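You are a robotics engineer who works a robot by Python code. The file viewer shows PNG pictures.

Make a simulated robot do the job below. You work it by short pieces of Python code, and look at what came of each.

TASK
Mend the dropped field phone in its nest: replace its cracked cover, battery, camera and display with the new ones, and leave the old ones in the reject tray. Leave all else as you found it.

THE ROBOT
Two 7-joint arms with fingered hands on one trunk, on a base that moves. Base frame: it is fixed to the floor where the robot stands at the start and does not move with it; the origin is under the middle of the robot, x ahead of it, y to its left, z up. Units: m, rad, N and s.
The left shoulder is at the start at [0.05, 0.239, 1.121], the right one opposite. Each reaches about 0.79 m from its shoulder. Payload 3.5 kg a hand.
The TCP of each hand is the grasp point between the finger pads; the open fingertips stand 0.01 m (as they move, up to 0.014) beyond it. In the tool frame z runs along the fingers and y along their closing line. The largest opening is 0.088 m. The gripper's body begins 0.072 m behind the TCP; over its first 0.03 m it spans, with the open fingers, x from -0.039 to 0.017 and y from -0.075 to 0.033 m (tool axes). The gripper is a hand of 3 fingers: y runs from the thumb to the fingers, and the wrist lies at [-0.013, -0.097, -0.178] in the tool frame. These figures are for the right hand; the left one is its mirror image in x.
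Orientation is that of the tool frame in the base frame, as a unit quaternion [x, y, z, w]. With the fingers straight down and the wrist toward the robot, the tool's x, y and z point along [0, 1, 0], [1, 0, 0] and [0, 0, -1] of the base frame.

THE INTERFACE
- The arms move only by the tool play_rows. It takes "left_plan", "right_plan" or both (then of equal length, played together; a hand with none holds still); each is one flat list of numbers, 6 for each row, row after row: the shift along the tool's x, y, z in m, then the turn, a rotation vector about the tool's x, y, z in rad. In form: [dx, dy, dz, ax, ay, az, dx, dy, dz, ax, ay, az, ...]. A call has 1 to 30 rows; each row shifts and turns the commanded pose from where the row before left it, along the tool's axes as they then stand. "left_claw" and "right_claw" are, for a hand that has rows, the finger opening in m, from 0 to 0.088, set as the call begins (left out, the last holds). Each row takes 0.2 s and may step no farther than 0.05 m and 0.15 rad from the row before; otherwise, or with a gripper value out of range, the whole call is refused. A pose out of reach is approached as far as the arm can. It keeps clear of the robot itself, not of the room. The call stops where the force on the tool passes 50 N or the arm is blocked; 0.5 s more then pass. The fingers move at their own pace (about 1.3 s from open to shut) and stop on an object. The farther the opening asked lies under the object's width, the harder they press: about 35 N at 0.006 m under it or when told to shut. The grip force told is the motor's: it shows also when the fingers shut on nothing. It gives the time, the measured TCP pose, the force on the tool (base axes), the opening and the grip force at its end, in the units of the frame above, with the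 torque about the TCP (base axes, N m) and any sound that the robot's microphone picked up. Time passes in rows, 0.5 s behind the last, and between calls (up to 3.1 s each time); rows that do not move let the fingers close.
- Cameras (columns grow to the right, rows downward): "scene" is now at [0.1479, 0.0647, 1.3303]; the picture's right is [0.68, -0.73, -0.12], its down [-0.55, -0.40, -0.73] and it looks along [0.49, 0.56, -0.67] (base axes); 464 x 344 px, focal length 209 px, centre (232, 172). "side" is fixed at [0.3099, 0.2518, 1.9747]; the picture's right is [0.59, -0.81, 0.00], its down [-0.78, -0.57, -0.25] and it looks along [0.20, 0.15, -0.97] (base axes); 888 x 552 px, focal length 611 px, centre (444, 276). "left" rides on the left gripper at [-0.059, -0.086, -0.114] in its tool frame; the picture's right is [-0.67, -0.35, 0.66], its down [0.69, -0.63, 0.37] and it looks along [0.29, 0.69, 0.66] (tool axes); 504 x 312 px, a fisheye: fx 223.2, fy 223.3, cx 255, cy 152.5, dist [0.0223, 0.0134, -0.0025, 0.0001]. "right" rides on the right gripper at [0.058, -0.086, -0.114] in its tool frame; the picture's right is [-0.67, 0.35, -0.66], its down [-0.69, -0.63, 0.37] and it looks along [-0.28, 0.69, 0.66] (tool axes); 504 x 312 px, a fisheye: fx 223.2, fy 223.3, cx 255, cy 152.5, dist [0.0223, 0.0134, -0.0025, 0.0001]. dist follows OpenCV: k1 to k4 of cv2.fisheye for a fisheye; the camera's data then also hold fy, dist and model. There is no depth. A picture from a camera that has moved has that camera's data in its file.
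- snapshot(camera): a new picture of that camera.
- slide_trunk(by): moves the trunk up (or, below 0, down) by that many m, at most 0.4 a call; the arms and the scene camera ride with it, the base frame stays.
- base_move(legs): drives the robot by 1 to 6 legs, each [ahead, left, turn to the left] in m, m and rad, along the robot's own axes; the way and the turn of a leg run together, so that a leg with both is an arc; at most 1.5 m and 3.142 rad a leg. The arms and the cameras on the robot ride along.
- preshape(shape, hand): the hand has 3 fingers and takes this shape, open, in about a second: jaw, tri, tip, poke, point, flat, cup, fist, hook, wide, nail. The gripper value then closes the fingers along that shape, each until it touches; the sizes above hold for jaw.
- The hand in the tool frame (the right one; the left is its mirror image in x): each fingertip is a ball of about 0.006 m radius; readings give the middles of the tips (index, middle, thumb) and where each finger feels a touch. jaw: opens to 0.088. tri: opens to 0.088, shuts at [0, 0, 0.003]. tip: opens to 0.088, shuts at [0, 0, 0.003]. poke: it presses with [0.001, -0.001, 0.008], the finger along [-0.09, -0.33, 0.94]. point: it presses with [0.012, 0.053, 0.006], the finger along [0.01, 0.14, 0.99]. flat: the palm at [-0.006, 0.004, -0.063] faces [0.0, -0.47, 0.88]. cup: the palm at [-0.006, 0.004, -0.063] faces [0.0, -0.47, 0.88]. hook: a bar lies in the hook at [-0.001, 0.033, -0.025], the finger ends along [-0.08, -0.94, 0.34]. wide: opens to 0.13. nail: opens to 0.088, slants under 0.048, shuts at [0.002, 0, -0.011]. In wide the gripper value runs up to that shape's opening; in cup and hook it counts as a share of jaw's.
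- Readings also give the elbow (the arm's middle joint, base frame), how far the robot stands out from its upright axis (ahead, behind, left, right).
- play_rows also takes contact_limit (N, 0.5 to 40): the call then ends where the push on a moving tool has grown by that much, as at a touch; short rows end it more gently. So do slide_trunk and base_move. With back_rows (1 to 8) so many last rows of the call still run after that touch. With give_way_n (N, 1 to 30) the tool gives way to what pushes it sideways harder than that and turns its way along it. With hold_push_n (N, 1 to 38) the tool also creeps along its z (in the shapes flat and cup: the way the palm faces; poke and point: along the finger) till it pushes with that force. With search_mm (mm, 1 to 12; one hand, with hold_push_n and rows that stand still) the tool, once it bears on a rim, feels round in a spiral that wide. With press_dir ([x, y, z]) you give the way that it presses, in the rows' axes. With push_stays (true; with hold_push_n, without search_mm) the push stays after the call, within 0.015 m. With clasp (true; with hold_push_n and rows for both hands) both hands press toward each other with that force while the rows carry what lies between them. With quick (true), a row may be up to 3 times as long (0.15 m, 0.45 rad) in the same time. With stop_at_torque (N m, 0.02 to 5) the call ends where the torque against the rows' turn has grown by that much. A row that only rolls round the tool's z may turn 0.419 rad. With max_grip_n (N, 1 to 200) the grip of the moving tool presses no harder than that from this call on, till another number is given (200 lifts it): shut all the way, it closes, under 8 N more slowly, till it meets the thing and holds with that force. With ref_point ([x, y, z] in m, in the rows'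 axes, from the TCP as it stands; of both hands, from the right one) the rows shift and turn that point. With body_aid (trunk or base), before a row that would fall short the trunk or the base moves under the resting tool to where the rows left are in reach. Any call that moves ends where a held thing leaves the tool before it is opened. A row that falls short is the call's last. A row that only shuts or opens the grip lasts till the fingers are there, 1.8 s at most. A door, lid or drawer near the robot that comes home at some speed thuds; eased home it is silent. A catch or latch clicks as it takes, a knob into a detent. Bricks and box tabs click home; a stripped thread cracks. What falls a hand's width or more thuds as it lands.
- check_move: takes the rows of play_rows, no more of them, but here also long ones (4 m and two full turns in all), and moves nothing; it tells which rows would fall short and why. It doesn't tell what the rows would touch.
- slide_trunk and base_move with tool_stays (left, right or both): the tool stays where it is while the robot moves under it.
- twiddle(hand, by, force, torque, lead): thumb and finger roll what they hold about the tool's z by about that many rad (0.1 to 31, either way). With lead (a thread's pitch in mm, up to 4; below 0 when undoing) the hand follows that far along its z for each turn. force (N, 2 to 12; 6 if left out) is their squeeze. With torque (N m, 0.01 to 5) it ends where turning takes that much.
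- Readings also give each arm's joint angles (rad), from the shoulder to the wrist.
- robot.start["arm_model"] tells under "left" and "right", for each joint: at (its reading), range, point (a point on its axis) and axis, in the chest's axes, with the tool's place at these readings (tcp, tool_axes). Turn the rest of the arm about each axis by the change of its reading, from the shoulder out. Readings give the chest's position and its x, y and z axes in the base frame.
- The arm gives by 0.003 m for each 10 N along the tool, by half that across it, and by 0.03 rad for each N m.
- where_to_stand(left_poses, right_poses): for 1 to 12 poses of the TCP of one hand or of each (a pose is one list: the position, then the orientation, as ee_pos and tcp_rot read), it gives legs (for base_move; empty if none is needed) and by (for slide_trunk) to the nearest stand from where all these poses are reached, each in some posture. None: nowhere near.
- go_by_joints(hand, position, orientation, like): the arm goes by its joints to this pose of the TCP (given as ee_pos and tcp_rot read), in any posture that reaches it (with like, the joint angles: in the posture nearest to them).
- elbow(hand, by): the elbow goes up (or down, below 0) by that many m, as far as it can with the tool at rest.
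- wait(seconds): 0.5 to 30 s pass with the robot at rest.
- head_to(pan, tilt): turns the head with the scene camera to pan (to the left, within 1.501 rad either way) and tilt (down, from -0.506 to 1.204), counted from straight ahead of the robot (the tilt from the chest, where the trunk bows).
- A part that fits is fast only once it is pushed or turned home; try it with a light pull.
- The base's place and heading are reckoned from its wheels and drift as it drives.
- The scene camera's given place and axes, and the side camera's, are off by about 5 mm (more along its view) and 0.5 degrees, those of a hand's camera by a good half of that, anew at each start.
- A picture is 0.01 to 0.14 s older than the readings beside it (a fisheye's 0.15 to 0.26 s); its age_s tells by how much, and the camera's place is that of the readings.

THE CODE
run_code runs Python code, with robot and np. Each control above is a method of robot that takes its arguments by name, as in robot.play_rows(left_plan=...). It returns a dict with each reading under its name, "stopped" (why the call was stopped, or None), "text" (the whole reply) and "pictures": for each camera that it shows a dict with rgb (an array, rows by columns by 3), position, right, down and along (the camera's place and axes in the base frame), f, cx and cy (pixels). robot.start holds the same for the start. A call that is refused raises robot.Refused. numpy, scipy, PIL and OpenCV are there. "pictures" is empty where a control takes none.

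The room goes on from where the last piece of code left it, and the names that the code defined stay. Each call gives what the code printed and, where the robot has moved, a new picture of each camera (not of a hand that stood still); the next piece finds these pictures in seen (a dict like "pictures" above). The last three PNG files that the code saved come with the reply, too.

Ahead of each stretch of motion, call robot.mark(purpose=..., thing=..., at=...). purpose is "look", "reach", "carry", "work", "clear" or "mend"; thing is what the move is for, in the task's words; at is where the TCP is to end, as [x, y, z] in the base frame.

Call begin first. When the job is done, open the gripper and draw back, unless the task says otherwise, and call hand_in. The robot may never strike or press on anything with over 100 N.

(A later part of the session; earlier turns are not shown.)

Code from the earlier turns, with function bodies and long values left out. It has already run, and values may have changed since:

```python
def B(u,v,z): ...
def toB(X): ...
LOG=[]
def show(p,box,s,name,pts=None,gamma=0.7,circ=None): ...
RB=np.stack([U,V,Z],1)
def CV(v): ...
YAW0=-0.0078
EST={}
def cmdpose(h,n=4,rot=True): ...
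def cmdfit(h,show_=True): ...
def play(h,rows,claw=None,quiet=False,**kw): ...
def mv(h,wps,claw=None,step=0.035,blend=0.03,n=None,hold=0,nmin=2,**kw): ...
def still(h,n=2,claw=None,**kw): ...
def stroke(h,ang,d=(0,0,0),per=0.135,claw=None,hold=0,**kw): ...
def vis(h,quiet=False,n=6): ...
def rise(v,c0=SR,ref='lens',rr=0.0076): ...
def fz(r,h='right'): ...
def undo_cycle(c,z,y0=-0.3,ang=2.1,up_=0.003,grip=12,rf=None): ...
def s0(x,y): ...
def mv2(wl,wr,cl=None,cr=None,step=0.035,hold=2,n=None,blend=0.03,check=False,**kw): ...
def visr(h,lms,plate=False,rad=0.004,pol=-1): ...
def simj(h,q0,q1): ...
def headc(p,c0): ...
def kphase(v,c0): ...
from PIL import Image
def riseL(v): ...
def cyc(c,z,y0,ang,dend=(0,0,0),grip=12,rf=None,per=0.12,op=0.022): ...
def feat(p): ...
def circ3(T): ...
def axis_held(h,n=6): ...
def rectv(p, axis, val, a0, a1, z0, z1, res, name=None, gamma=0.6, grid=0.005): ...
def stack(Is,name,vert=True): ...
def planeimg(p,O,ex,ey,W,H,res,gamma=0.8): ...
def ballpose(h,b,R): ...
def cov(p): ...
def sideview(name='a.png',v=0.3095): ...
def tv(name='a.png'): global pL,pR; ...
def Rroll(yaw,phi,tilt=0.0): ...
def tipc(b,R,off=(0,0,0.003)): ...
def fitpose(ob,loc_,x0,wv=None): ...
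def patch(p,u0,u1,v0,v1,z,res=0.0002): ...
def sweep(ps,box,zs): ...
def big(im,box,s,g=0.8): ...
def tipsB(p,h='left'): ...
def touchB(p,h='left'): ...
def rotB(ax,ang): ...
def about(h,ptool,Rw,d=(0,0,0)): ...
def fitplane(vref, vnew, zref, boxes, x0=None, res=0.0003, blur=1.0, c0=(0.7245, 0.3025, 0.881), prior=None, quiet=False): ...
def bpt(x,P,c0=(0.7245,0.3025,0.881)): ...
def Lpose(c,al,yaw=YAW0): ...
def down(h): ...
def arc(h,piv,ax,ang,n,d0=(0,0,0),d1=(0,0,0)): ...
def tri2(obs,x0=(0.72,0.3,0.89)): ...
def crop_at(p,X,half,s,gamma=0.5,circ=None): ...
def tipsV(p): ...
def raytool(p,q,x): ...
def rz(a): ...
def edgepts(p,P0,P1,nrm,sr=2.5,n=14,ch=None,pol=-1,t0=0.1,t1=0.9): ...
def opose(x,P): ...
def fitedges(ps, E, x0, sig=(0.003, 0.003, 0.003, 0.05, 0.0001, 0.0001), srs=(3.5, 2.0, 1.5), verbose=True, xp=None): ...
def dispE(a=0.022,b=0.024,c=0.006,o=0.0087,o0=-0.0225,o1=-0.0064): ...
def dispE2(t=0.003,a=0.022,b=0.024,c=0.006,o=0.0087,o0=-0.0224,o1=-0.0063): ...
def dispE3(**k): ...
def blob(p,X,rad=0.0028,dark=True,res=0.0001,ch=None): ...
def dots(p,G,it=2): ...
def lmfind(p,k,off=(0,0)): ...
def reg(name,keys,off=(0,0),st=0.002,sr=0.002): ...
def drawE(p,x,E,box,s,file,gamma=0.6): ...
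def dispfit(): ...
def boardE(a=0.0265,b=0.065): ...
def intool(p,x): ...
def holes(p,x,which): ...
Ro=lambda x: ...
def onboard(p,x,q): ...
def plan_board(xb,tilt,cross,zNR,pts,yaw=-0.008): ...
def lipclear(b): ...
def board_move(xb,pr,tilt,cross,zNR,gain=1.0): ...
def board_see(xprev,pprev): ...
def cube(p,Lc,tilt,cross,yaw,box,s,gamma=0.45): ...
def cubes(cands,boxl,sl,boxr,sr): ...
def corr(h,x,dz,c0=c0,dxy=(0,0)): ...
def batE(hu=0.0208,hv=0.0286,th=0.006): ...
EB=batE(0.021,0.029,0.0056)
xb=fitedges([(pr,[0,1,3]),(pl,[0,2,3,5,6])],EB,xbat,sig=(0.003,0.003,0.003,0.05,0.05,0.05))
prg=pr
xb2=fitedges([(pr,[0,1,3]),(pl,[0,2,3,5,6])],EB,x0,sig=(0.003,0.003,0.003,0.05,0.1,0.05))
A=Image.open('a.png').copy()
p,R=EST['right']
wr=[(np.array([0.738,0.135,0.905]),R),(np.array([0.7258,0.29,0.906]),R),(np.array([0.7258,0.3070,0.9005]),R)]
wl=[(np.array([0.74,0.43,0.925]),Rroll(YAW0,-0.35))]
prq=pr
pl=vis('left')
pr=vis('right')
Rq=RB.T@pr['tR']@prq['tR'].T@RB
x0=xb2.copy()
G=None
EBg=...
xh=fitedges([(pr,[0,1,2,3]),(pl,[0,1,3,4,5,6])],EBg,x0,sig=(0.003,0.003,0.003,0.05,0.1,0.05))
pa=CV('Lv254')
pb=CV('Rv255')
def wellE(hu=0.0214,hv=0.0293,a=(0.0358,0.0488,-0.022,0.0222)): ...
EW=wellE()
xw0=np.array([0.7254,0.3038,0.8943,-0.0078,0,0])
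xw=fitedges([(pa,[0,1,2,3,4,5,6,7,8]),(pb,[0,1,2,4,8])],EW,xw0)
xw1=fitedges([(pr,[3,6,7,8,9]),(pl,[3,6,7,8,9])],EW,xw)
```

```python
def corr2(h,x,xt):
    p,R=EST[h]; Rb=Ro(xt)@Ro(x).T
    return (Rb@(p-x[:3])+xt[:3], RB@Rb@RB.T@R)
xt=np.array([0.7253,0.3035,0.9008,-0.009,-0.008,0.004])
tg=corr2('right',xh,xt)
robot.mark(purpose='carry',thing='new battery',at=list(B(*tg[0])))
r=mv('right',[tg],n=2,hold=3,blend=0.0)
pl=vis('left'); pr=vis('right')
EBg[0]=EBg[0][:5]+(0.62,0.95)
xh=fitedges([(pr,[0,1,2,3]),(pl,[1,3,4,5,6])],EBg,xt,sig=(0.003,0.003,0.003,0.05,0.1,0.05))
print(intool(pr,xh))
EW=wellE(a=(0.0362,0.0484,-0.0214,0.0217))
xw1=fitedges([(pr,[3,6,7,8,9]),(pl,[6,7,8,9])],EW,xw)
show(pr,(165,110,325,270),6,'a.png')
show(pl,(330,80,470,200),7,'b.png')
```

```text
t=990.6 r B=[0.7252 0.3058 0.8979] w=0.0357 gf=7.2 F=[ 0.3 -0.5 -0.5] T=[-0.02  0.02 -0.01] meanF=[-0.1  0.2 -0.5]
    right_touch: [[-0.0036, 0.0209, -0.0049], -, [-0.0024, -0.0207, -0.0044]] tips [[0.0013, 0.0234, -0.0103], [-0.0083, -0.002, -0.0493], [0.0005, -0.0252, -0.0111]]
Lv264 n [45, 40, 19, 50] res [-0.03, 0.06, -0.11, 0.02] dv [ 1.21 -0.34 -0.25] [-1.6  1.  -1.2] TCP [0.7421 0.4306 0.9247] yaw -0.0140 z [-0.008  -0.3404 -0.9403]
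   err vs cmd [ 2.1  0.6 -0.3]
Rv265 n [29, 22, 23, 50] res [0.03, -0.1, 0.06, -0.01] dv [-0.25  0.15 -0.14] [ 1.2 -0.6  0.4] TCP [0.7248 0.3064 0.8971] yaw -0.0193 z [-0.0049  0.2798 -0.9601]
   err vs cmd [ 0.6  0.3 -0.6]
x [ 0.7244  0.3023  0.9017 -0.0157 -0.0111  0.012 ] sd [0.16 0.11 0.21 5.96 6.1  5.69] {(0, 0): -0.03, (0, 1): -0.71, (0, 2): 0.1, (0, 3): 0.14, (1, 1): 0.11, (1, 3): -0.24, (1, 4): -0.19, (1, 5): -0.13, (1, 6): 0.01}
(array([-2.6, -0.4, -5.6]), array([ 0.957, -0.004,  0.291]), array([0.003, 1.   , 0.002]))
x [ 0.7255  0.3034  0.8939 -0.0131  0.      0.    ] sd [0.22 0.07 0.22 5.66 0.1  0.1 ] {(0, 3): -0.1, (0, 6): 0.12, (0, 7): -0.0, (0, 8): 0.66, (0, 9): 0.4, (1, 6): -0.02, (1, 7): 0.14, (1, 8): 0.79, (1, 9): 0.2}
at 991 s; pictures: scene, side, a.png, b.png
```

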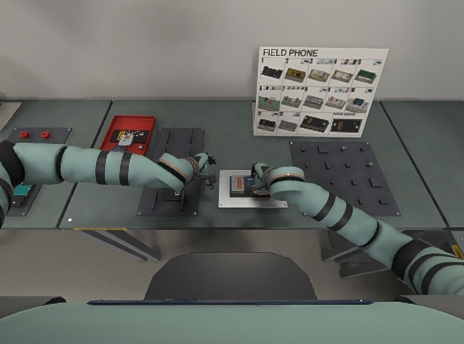

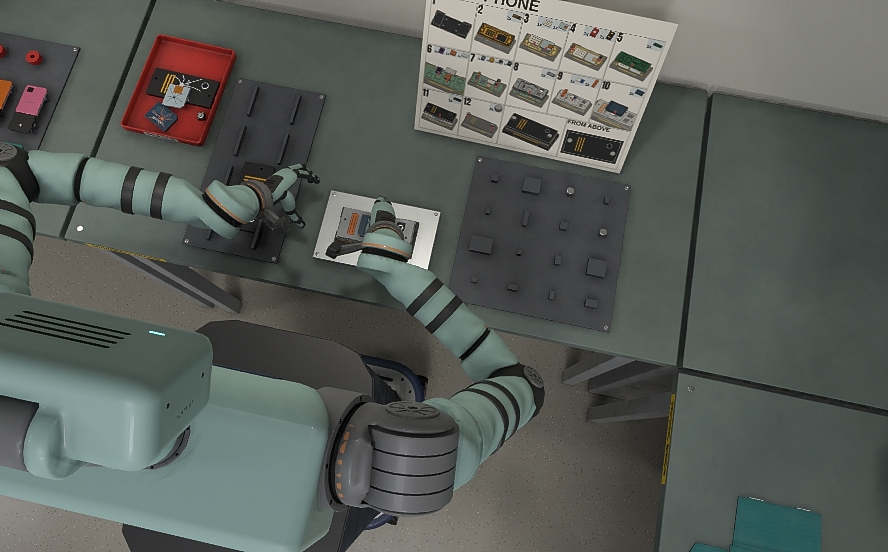

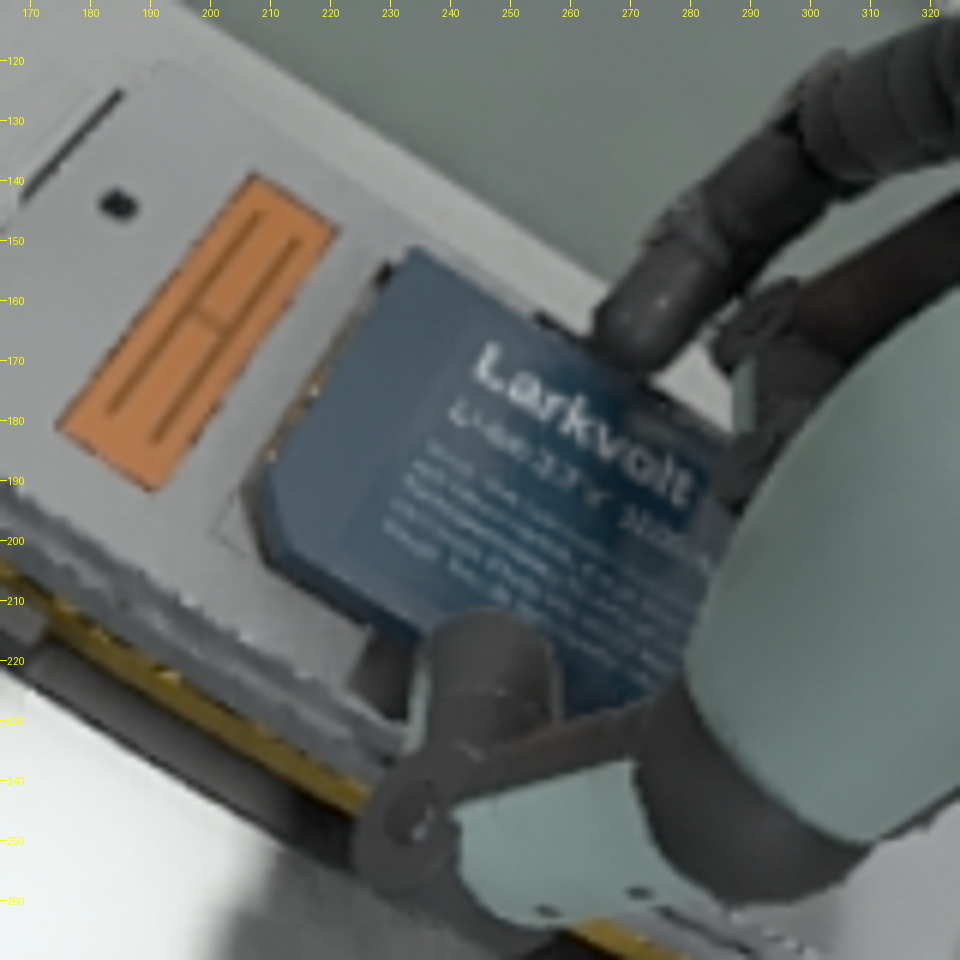

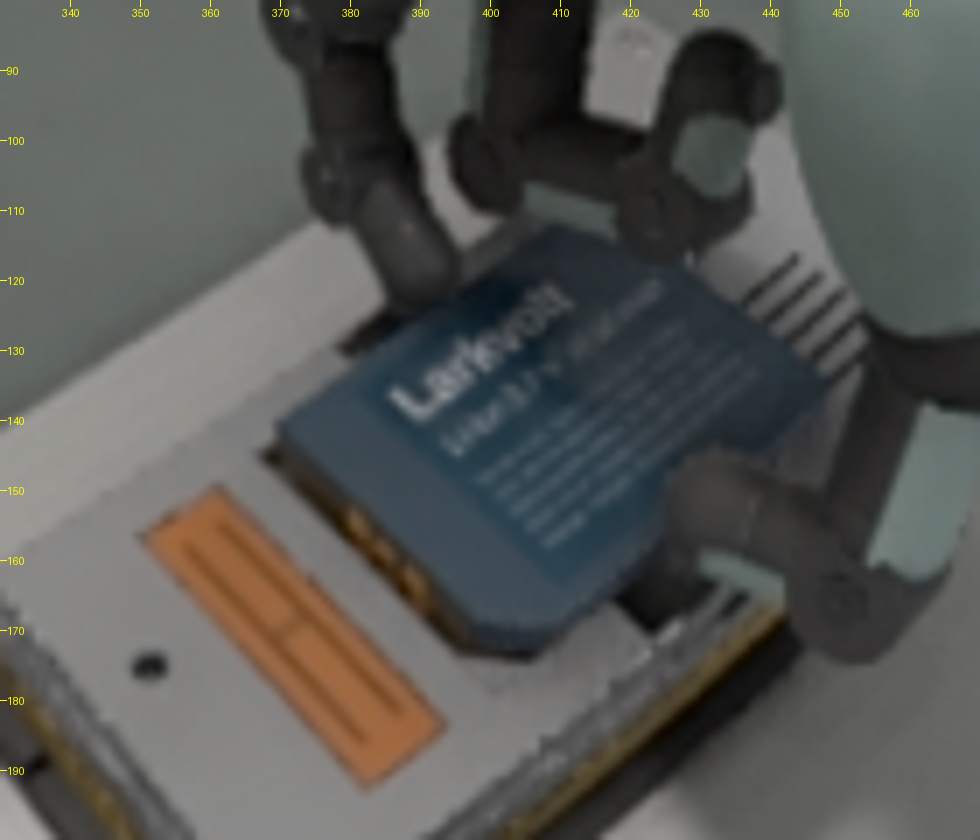

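```python
xt=np.array([0.7252,0.3033,0.9006,-0.011,-0.008,0.008])
t1=corr2('right',xh,xt); t2=(t1[0]+np.array([0,0,-0.0022]),t1[1])
r=mv('right',[t1,t2],n=4,hold=3,blend=0.0)
pl=vis('left'); pr=vis('right')
xt[2]-=0.002
xh=fitedges([(pr,[0,2,3]),(pl,[1,3,4,5,6])],EBg,xt,sig=(0.003,0.003,0.003,0.05,0.1,0.05))
print(intool(pr,xh))
xw1=fitedges([(pr,[6,7,8,9]),(pl,[6,7,8,9])],EW,xw)
show(pr,(165,110,325,270),6,'a.png')
show(pl,(330,80,470,200),7,'b.png')
```

```text
t=992.1 r B=[0.7255 0.3078 0.8945] w=0.0355 gf=6.8 F=[ 0.3 -0.3  1. ] T=[-0.01  0.02 -0.02] meanF=[ 0.2 -0.  -0. ]
    right_touch: [[-0.0033, 0.0207, -0.0049], -, [-0.0024, -0.0207, -0.0051]] tips [[0.0013, 0.0234, -0.0103], [-0.0083, -0.002, -0.0493], [0.0005, -0.0252, -0.0111]]
  > heard: pop
Lv266 n [44, 39, 17, 50] res [-0.04, 0.09, -0.1, 0.01] dv [ 1.41 -0.32 -0.28] [-1.3  1.  -1.1] TCP [0.7422 0.4306 0.9247] yaw -0.0139 z [-0.0079 -0.3401 -0.9403]
   err vs cmd [ 2.2  0.6 -0.3]
Rv267 n [28, 21, 23, 50] res [0.02, -0.03, 0.02, -0.0] dv [ 0.72  0.71 -0.42] [ 0.8  0.9 -0. ] TCP [0.7262 0.3078 0.8938] yaw -0.0198 z [ 0.0018  0.2788 -0.9603]
   err vs cmd [ 1.1  0.6 -0.6]
x [ 0.7257  0.3036  0.8984 -0.0126 -0.0082  0.0073] sd [0.16 0.11 0.21 5.95 5.92 5.81] {(0, 0): 0.01, (0, 2): 0.0, (0, 3): -0.0, (1, 1): 0.0, (1, 3): -0.13, (1, 4): -0.06, (1, 5): -0.06, (1, 6): -0.0}
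(array([-2.8, -0.4, -5.6]), array([ 0.958, -0.007,  0.287]), array([0.006, 1.   , 0.005]))
x [ 0.7255  0.3037  0.8944 -0.0054  0.      0.    ] sd [0.35 0.08 0.22 7.6  0.1  0.1 ] {(0, 6): 0.11, (0, 7): 0.02, (0, 8): 0.78, (0, 9): 0.12, (1, 6): -0.04, (1, 7): 0.16, (1, 8): 0.82, (1, 9): 0.24}
at 992 s; pictures: scene, right, side, a.png, b.png
```

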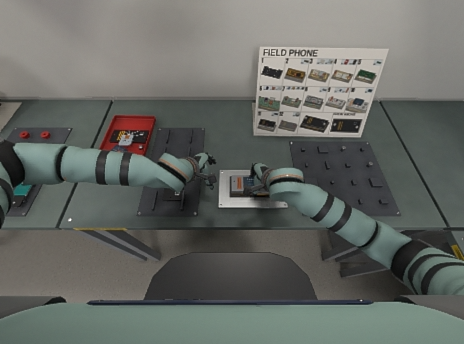

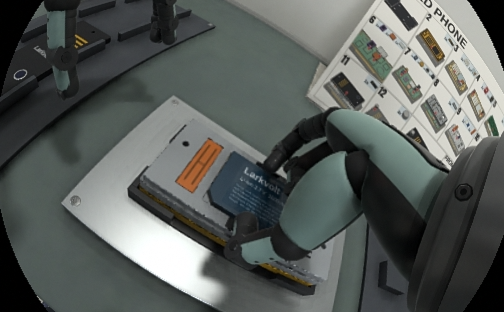

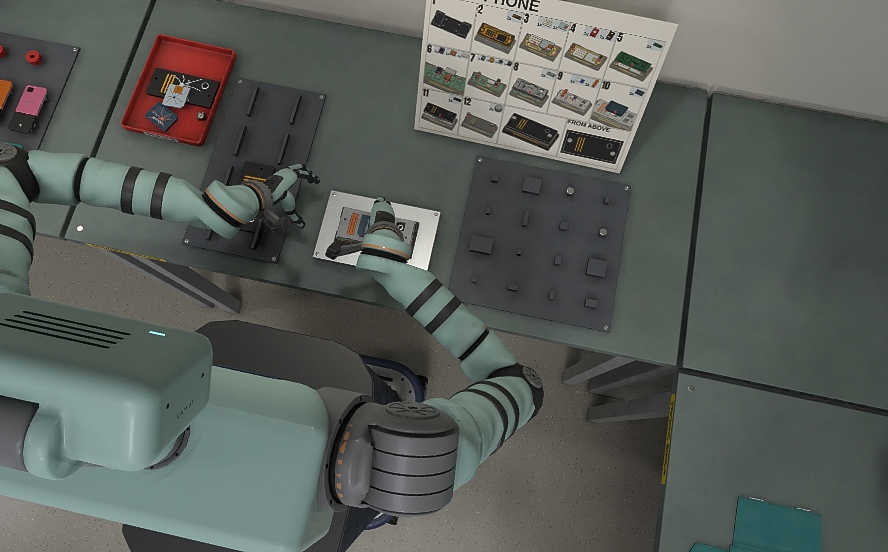

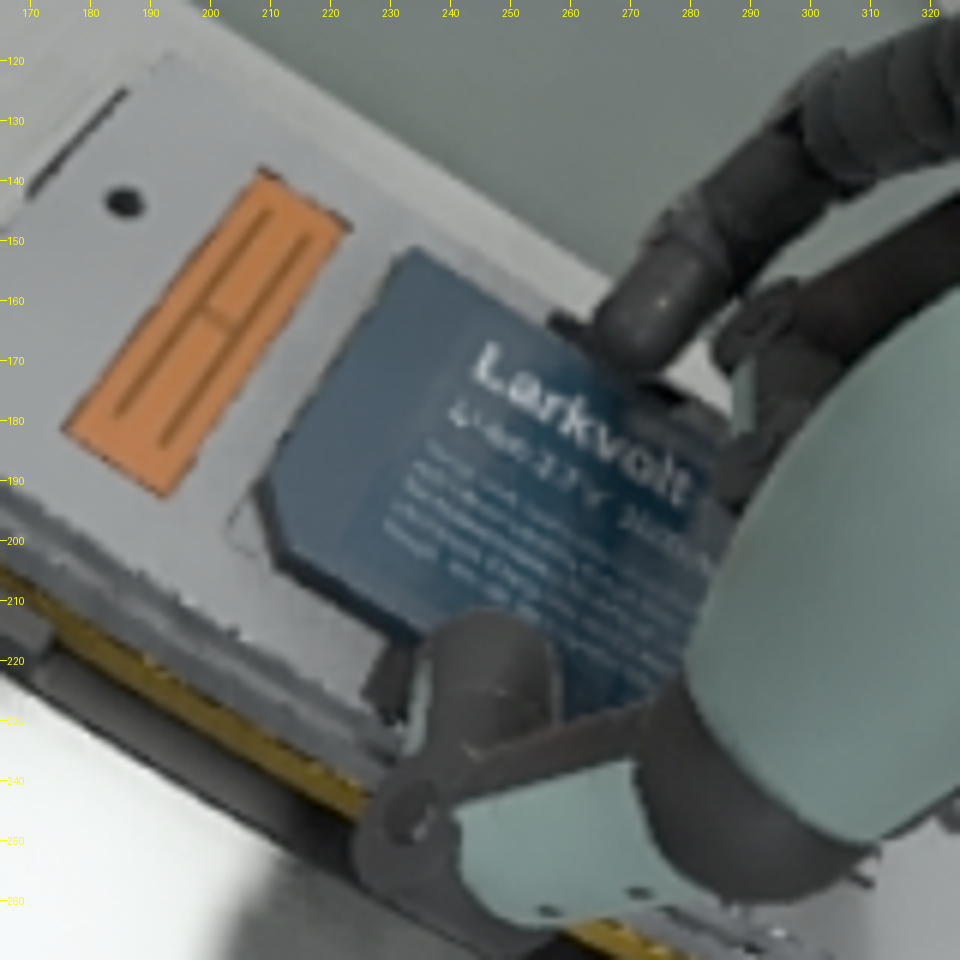

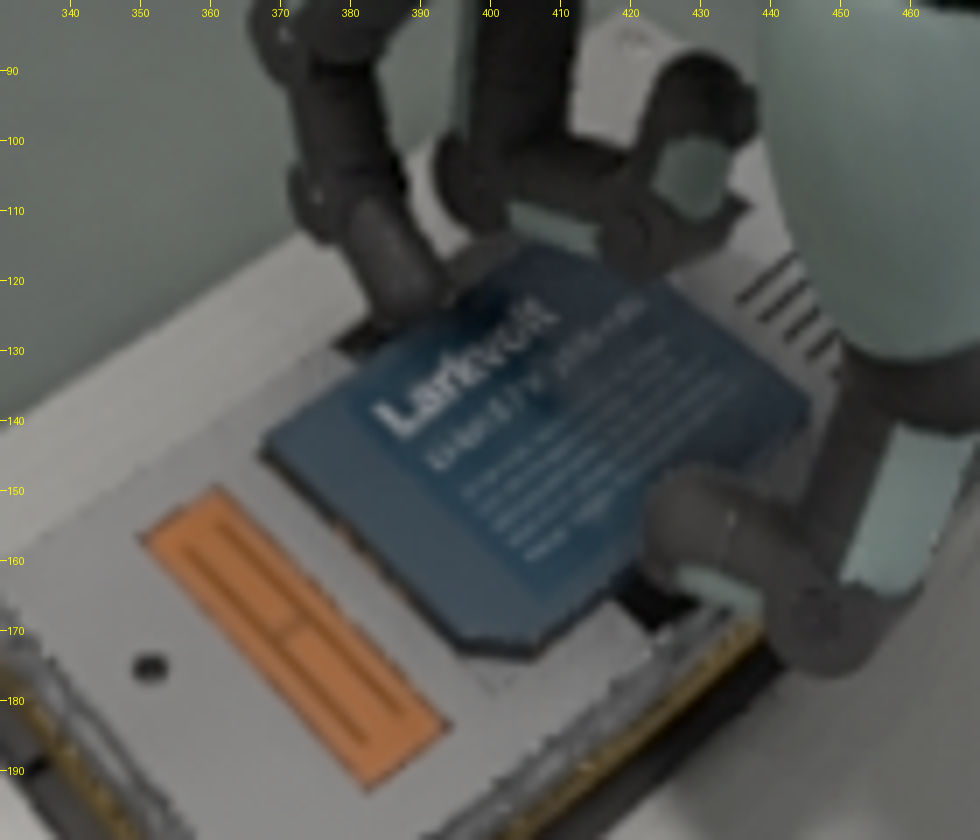

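```python
for i,e in enumerate(LOG):
    t=[l for l in e['text'].split('\n') if 'heard' in l]
    if t:
        print(i,'%.0f'%e['time_s'],t,'| L',e['left_shape'],toB(e['left_ee_pos']),e['left_grip_width'],np.round(toB(e['left_wrist_force']),1),'| R',e['right_shape'],toB(e['right_ee_pos']),e['right_grip_width'],np.round(toB(e['right_wrist_force']),1))
print(LOG[-1]['text'])
```

```text
204 530 ['heard: pop, pop'] | L jaw [0.7247 0.3044 0.9   ] 0.054 [-1.1  1.6 -0.7] | R point [0.7368 0.1775 0.8642] 0.0805 [  0.1 -17.3   6.6]
246 595 ['heard: pop'] | L tip [0.7252 0.3112 0.9071] 0.0203 [-0.2 -2.1 -0.1] | R point [0.7356 0.2211 0.8883] 0.0804 [-0.5 -1.  27.8]
248 600 ['heard: snap'] | L tip [0.8385 0.6762 0.9253] 0.0148 [0.5 0.9 0.1] | R point [0.7359 0.1589 0.9156] 0.0804 [ 0.   0.1 -0.1]
284 662 ['heard: pop'] | L jaw [0.7229 0.3008 0.8941] 0.0555 [-0.   0.2 -0.2] | R point [0.7371 0.1756 0.8597] 0.0001 [ -1.3 -23.4   4.4]
299 694 ['heard: pop'] | L nail [0.7367 0.2618 0.8835] 0.0077 [-0.6  0.5 -0.5] | R point [0.7369 0.1922 0.8619] 0.0 [ 0.4 -7.  17.2]
402 949 ['heard: snap'] | L nail [0.7258 0.4259 0.9239] 0.0497 [-0.   0.4 -0.6] | R nail [0.7395 0.2612 0.881 ] 0.0094 [ 0.2 -0.8  3. ]
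414 974 ['heard: snap'] | L jaw [0.7252 0.2958 0.8856] 0.0549 [-0.1  1.3  6.8] | R nail [0.7419 0.16   0.914 ] 0.0199 [-0.4  0.4  0. ]
425 992 ['heard: pop'] | L jaw [0.7409 0.4312 0.9257] 0.0762 [ 0.3 -1.   0.4] | R nail [0.7255 0.3078 0.8945] 0.0355 [ 0.3 -0.3  1. ]
time_s: 992.1
left_ee_pos: [0.499, 0.697, 0.9257]
left_tcp_rot: [0.539, 0.825, -0.094, 0.143]
left_wrist_force: [0.7, -0.8, 0.4]
left_mean force: [-0.5, -0.25, -0.1]
left_ft_torque: [0.01, -0.02, 0.0]
left_grip_width: 0.0762
left_gripper_force: 0.1
left_shape: jaw
left_fingertips: [[-0.0051, 0.0438, 0.0039], [0.0085, 0.0446, 0.0031], [-0.0003, -0.044, 0.0036]]
left_joint angles: [1.004, 0.798, -1.534, 1.99, 0.595, -1.178, 2.26]
left_elbow: [0.2291, 0.947, 1.1919]
right_ee_pos: [0.5356, 0.5782, 0.8945]
right_tcp_rot: [0.546, 0.826, 0.078, -0.118]
right_wrist_force: [0.4, -0.2, 1.0]
right_mean force: [0.19, 0.05, -0.03]
right_ft_torque: [-0.02, 0.01, -0.02]
right_grip_width: 0.0355
right_gripper_force: 6.8
right_shape: nail
right_fingertips: [[0.0013, 0.0234, -0.0103], [-0.0083, -0.002, -0.0493], [0.0005, -0.0252, -0.0111]]
right_touch: [[-0.0033, 0.0207, -0.0049], -, [-0.0024, -0.0207, -0.0051]]
right_joint angles: [0.337, 0.513, -0.846, 1.948, 0.525, -1.4, 1.585]
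right_elbow: [0.418, 0.2009, 1.0424]
right joints allow a turn about the tool's z of: [1.047, -1.047]
trunk travel left (down, up): [-0.37, 0.085]
robot x, y, heading: [0.1499, 0.4794, 0.421]
stands out: [0.474, 0.262, 0.462, 0.434]
chest position: [0.1262, 0.4693, 1.2961]
chest axes: [[0.9148, 0.4032, -0.0223], [-0.4033, 0.9151, -0.0001], [0.0203, 0.0091, 0.9998]]
head pan, tilt: [-0.002, 1.002]
heard: pop
at 992 s; pictures: none, as the robot has not moved
```

```python
p,R=EST['right']
robot.mark(purpose='work',thing='new battery',at=list(B(*(p+[0,0,-0.004]))))
r=mv('right',[(p+np.array([-0.0002,0,-0.0025]),R)],n=3,blend=0.0)
r=still('right',8,hold_push_n=4,press_dir=down('right'))
pl=vis('left'); pr=vis('right')
xt=np.array([0.7255,0.3036,0.8945,-0.011,0,0])
xh=fitedges([(pr,[0,2,3]),(pl,[1,3,4,5,6])],[e[:4]+(1,)+e[5:] if i in (3,4,5) else e for i,e in enumerate(EBg)],xt,sig=(0.003,0.003,0.003,0.05,0.1,0.05))
print(intool(pr,xh))
xw1=fitedges([(pr,[6,7,8,9]),(pl,[6,7,8,9])],EW,xw)
show(pr,(165,110,325,270),6,'a.png')
show(pl,(330,80,470,200),7,'b.png')
```

```text
t=993.0 r B=[0.7233 0.3072 0.8916] w=0.0354 gf=6.5 F=[ 0.6 -0.3 -0.6] T=[0.04 0.01 0.01]
    right_touch: [[-0.0037, 0.0212, -0.0048], -, [-0.0018, -0.0204, -0.0055]] tips [[0.0013, 0.0234, -0.0103], [-0.0083, -0.002, -0.0493], [0.0005, -0.0252, -0.0111]]
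t=994.7 r B=[0.7255 0.3072 0.8896] w=0.0355 gf=7.4 F=[-0.5 -0.4  3.5] T=[-0.01  0.    0.01] meanF=[ 0.  -0.2  2.4]
    right_touch: [[-0.0025, 0.0214, -0.0053], -, [-0.0014, -0.022, -0.0053]] tips [[0.0013, 0.0234, -0.0103], [-0.0083, -0.002, -0.0493], [0.0005, -0.0252, -0.0111]]
  > heard: snap
 cmd right [0.7248 0.3073 0.8875] yaw -0.0145 z [ 0.0016  0.2804 -0.9599] rms 0.29
Lv268 n [45, 38, 26, 50] res [-0.05, 0.11, -0.09, 0.01] dv [ 1.52 -0.41 -0.34] [-1.2  1.4 -1.3] TCP [0.7421 0.4305 0.9247] yaw -0.0142 z [-0.0081 -0.34   -0.9404]
   err vs cmd [ 2.1  0.5 -0.3]
Rv269 n [28, 21, 23, 50] res [0.05, -0.03, 0.05, -0.01] dv [ 0.15  0.43 -0.33] [ 1.  -0.1  0.2] TCP [0.726  0.3076 0.889 ] yaw -0.0195 z [ 0.0053  0.2796 -0.9601]
   err vs cmd [1.1 0.3 1.5]
x [ 0.725   0.3037  0.8945 -0.0228 -0.0219 -0.04  ] sd [0.19 0.1  0.23 6.34 6.91 7.34] {(0, 0): -0.13, (0, 2): 0.02, (0, 3): 0.12, (1, 1): 0.14, (1, 3): -0.2, (1, 4): -0.09, (1, 5): -0.78, (1, 6): 0.07}
(array([-2.3, -0.9, -6.3]), array([0.954, 0.004, 0.3  ]), array([ 0.009,  0.999, -0.04 ]))
x [ 0.7257  0.3036  0.8938 -0.0092  0.      0.    ] sd [0.36 0.08 0.21 7.8  0.1  0.1 ] {(0, 6): 0.14, (0, 7): 0.11, (0, 8): 0.69, (0, 9): 0.24, (1, 6): -0.0, (1, 7): 0.0, (1, 8): 0.82, (1, 9): 0.05}
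at 995 s; pictures: scene, right, side, a.png, b.png
```

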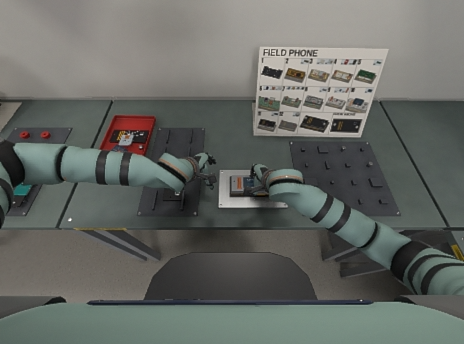

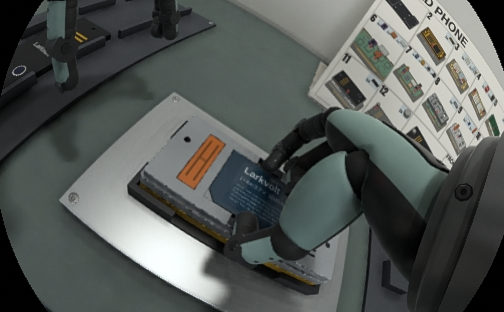

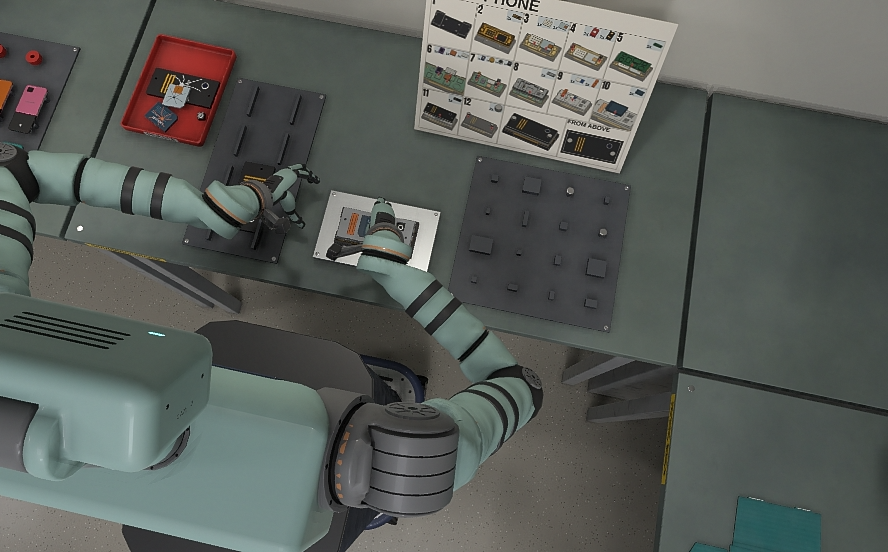

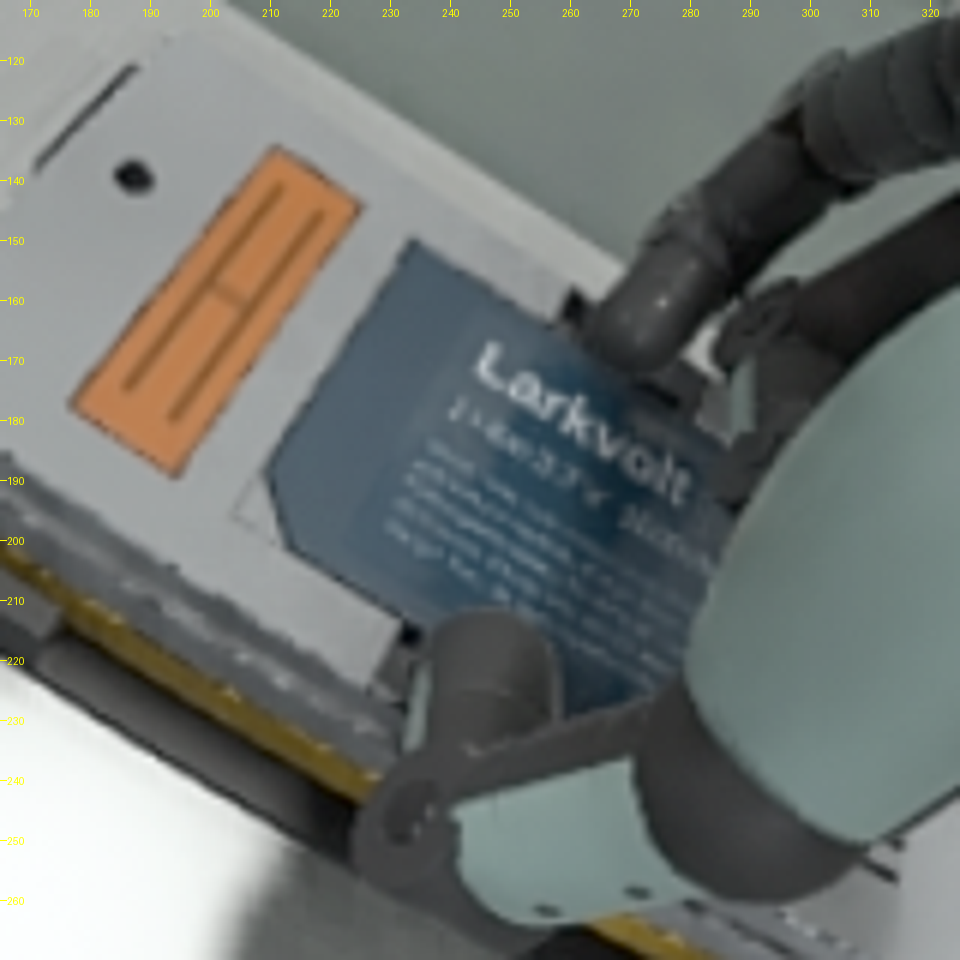

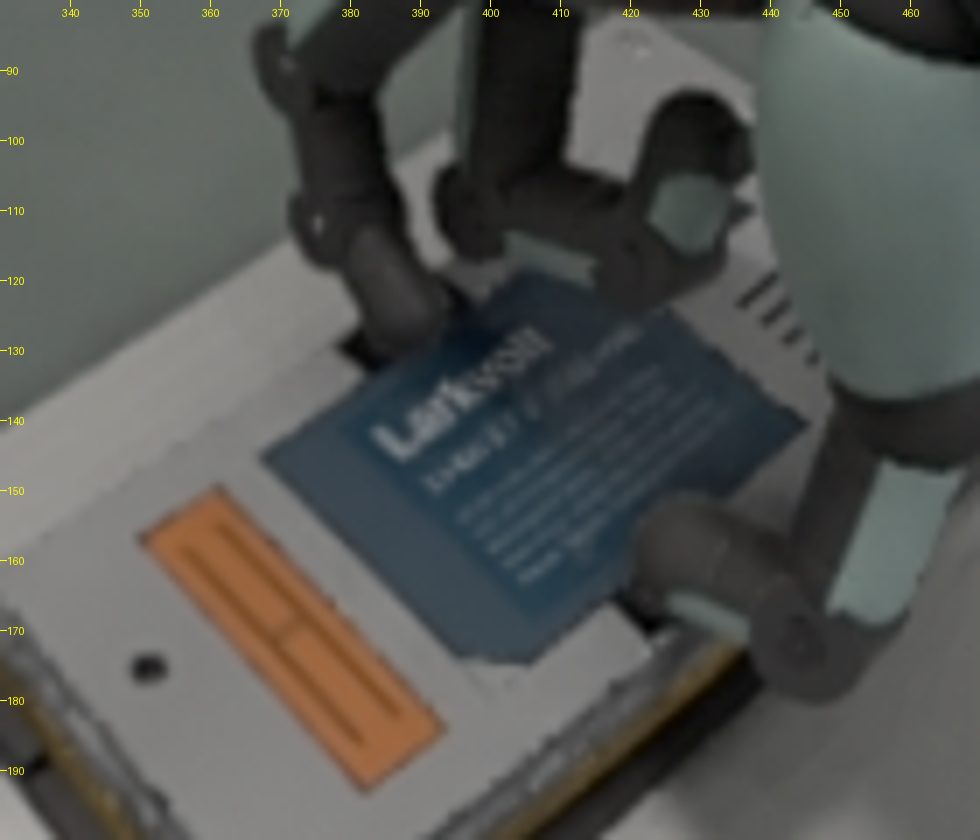

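```python
p,R=EST['right']
prs,pls=pr,pl
r=mv('right',[(np.array([p[0],p[1],0.8922]),R)],n=4,hold=4,blend=0.0)
pl=vis('left'); pr=vis('right')
xw1=fitedges([(pr,[6,7,8,9]),(pl,[6,7,8,9])],EW,xw)
show(pr,(165,110,325,270),6,'a.png')
show(pl,(310,80,470,240),6,'b.png')
```

```text
t=996.4 r B=[0.7247 0.3072 0.8907] w=0.0354 gf=6.8 F=[-0.1 -0.5 -1.1] T=[-0.01  0.01 -0.02] meanF=[ 0.   0.1 -0.7]
    right_touch: [[-0.0033, 0.021, -0.0046], -, [-0.0016, -0.0226, -0.005]] tips [[0.0013, 0.0234, -0.0103], [-0.0083, -0.002, -0.0493], [0.0005, -0.0252, -0.0111]]
Lv270 n [44, 38, 22, 50] res [-0.05, 0.08, -0.11, 0.01] dv [ 1.48 -0.33 -0.31] [-1.1  1.2 -1.2] TCP [0.7423 0.4306 0.9247] yaw -0.0140 z [-0.0081 -0.34   -0.9404]
   err vs cmd [ 2.3  0.6 -0.3]
Rv271 n [28, 21, 23, 50] res [0.03, -0.1, 0.04, -0.01] dv [0.72 0.07 0.19] [ 1.2 -0.1 -2.3] TCP [0.7257 0.3078 0.8921] yaw -0.0191 z [ 0.0045  0.2788 -0.9603]
   err vs cmd [ 0.9  0.5 -0.1]
x [ 0.7252  0.3038  0.8966 -0.0141  0.      0.    ] sd [0.35 0.08 0.21 7.32 0.1  0.1 ] {(0, 6): 0.1, (0, 7): -0.01, (0, 8): 0.85, (0, 9): 0.22, (1, 6): -0.01, (1, 7): 0.1, (1, 8): 0.85, (1, 9): 0.04}
at 996 s; pictures: scene, right, side, a.png, b.png
```

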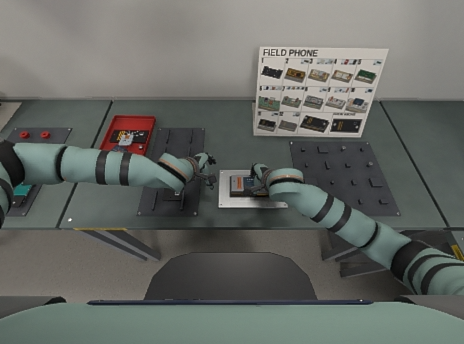

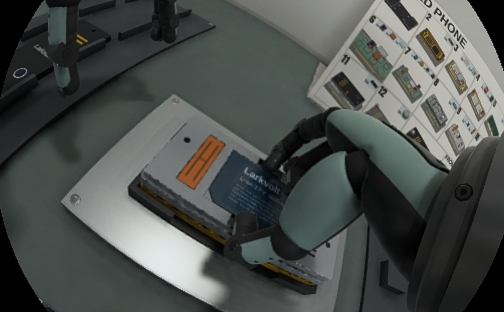

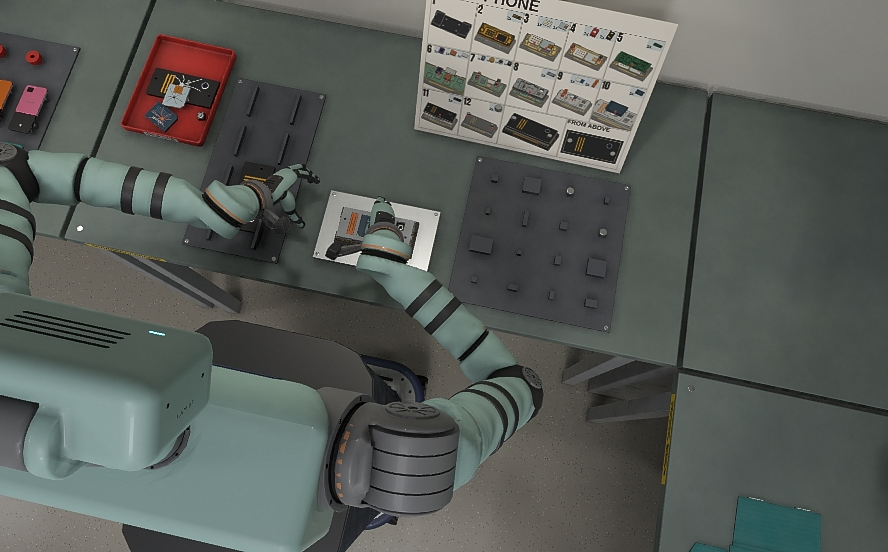

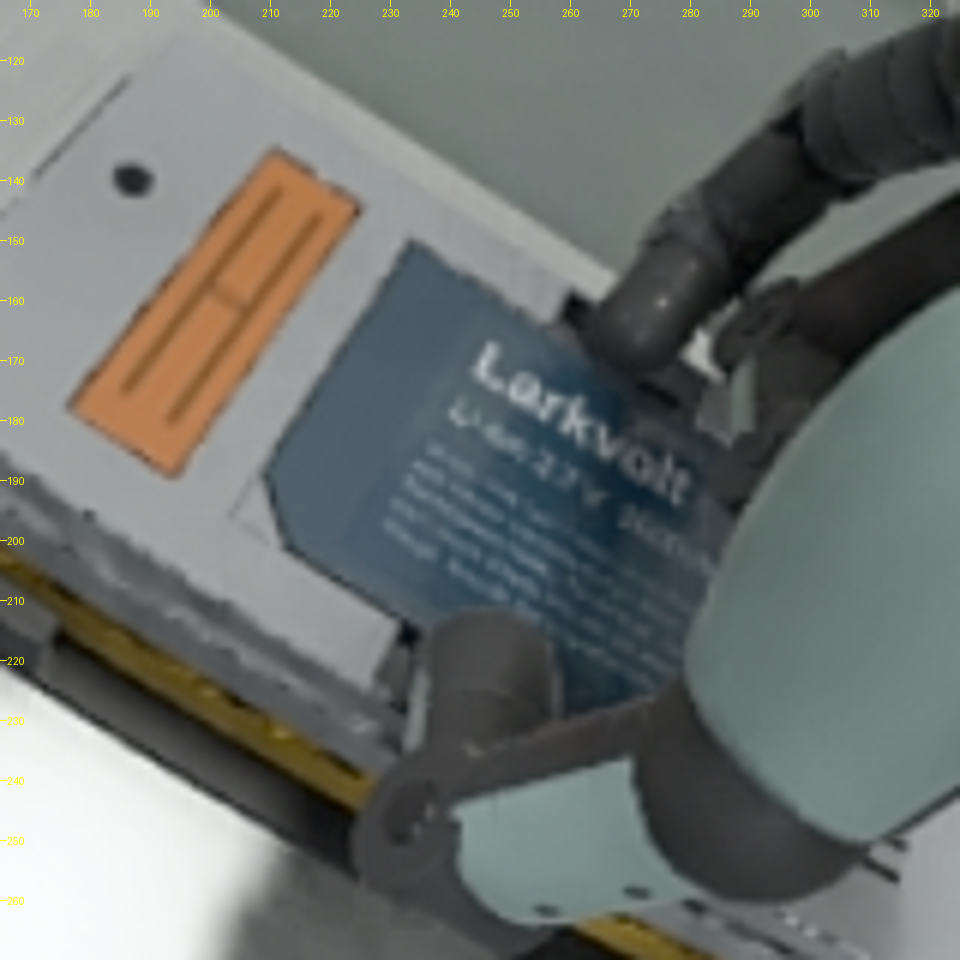

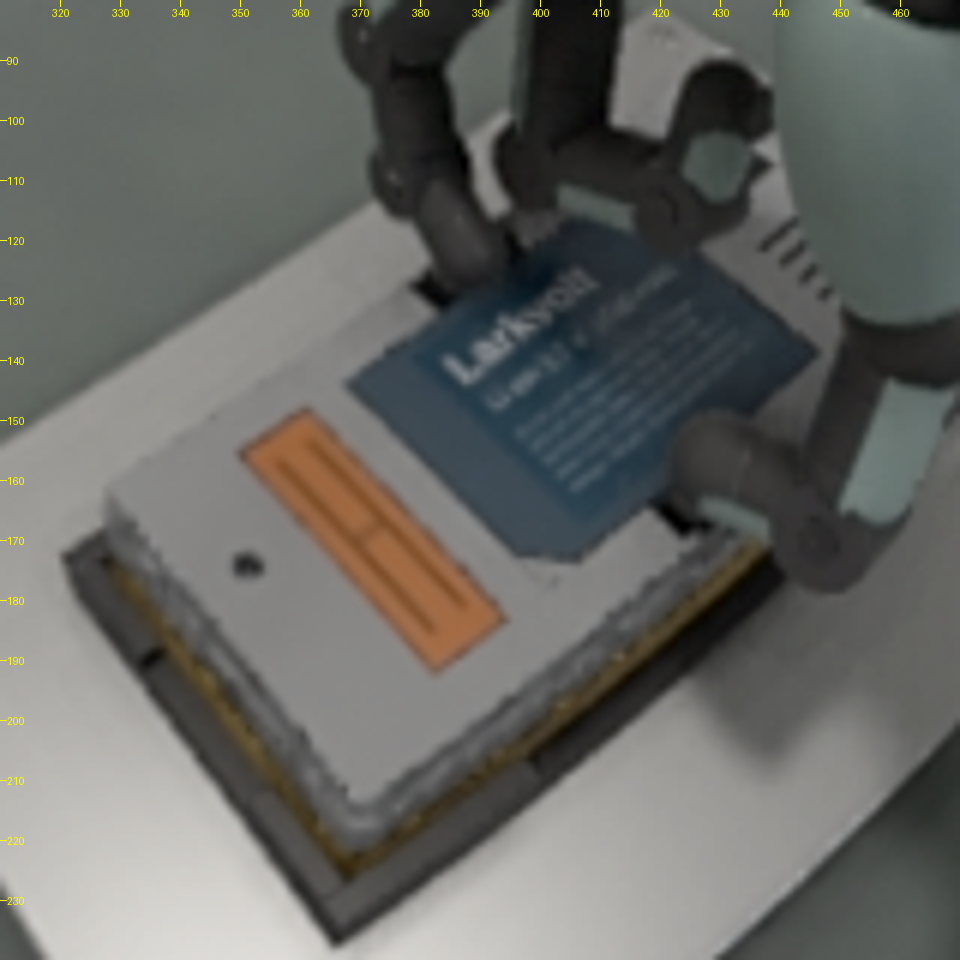

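```python
p,R=EST['right']
robot.mark(purpose='mend',thing='mid-frame',at=list(B(p[0],p[1],0.889)))
r=mv('right',[(p+np.array([0,0,0.0035]),R)],n=3,hold=2,blend=0.0)
pl=vis('left'); pr=vis('right')
x_=xw.copy(); x_[2]+=0.006
xw1=fitedges([(pr,[6,7,8,9]),(pl,[6,7,8,9])],EW,x_)
show(pr,(110,90,350,310),5,'a.png')
show(pl,(310,80,470,240),6,'b.png')
```

```text
t=997.6 r B=[0.7243 0.306  0.8958] w=0.0354 gf=7.1 F=[ 0.3 -0.6 -1.3] T=[ 0.02 -0.03 -0.02] meanF=[-0.   0.2 -0.7]
    right_touch: [[-0.0022, 0.0211, -0.0047], -, [-0.0011, -0.0217, -0.0054]] tips [[0.0013, 0.0234, -0.0103], [-0.0083, -0.002, -0.0493], [0.0005, -0.0252, -0.0111]]
Lv272 n [45, 40, 17, 50] res [-0.04, 0.07, -0.07, 0.01] dv [ 1.38 -0.39 -0.24] [-1.4  1.1 -1.1] TCP [0.7422 0.4306 0.9247] yaw -0.0139 z [-0.008  -0.3402 -0.9403]
   err vs cmd [ 2.2  0.6 -0.3]
Rv273 n [28, 22, 23, 50] res [0.01, -0.02, 0.06, 0.0] dv [ 0.97  0.38 -1.08] [ 1.  -0.   0.3] TCP [0.7262 0.3069 0.8947] yaw -0.0193 z [ 0.0031  0.2803 -0.9599]
   err vs cmd [ 1.4 -0.4 -1. ]
x [ 0.7261  0.3029  0.8986 -0.0072  0.      0.    ] sd [0.36 0.07 0.2  7.41 0.1  0.1 ] {(0, 6): 0.07, (0, 7): 0.04, (0, 8): 0.46, (0, 9): 0.6, (1, 6): -0.09, (1, 7): -0.01, (1, 8): 0.8, (1, 9): 0.08}
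at 998 s; pictures: scene, side, a.png, b.png
```

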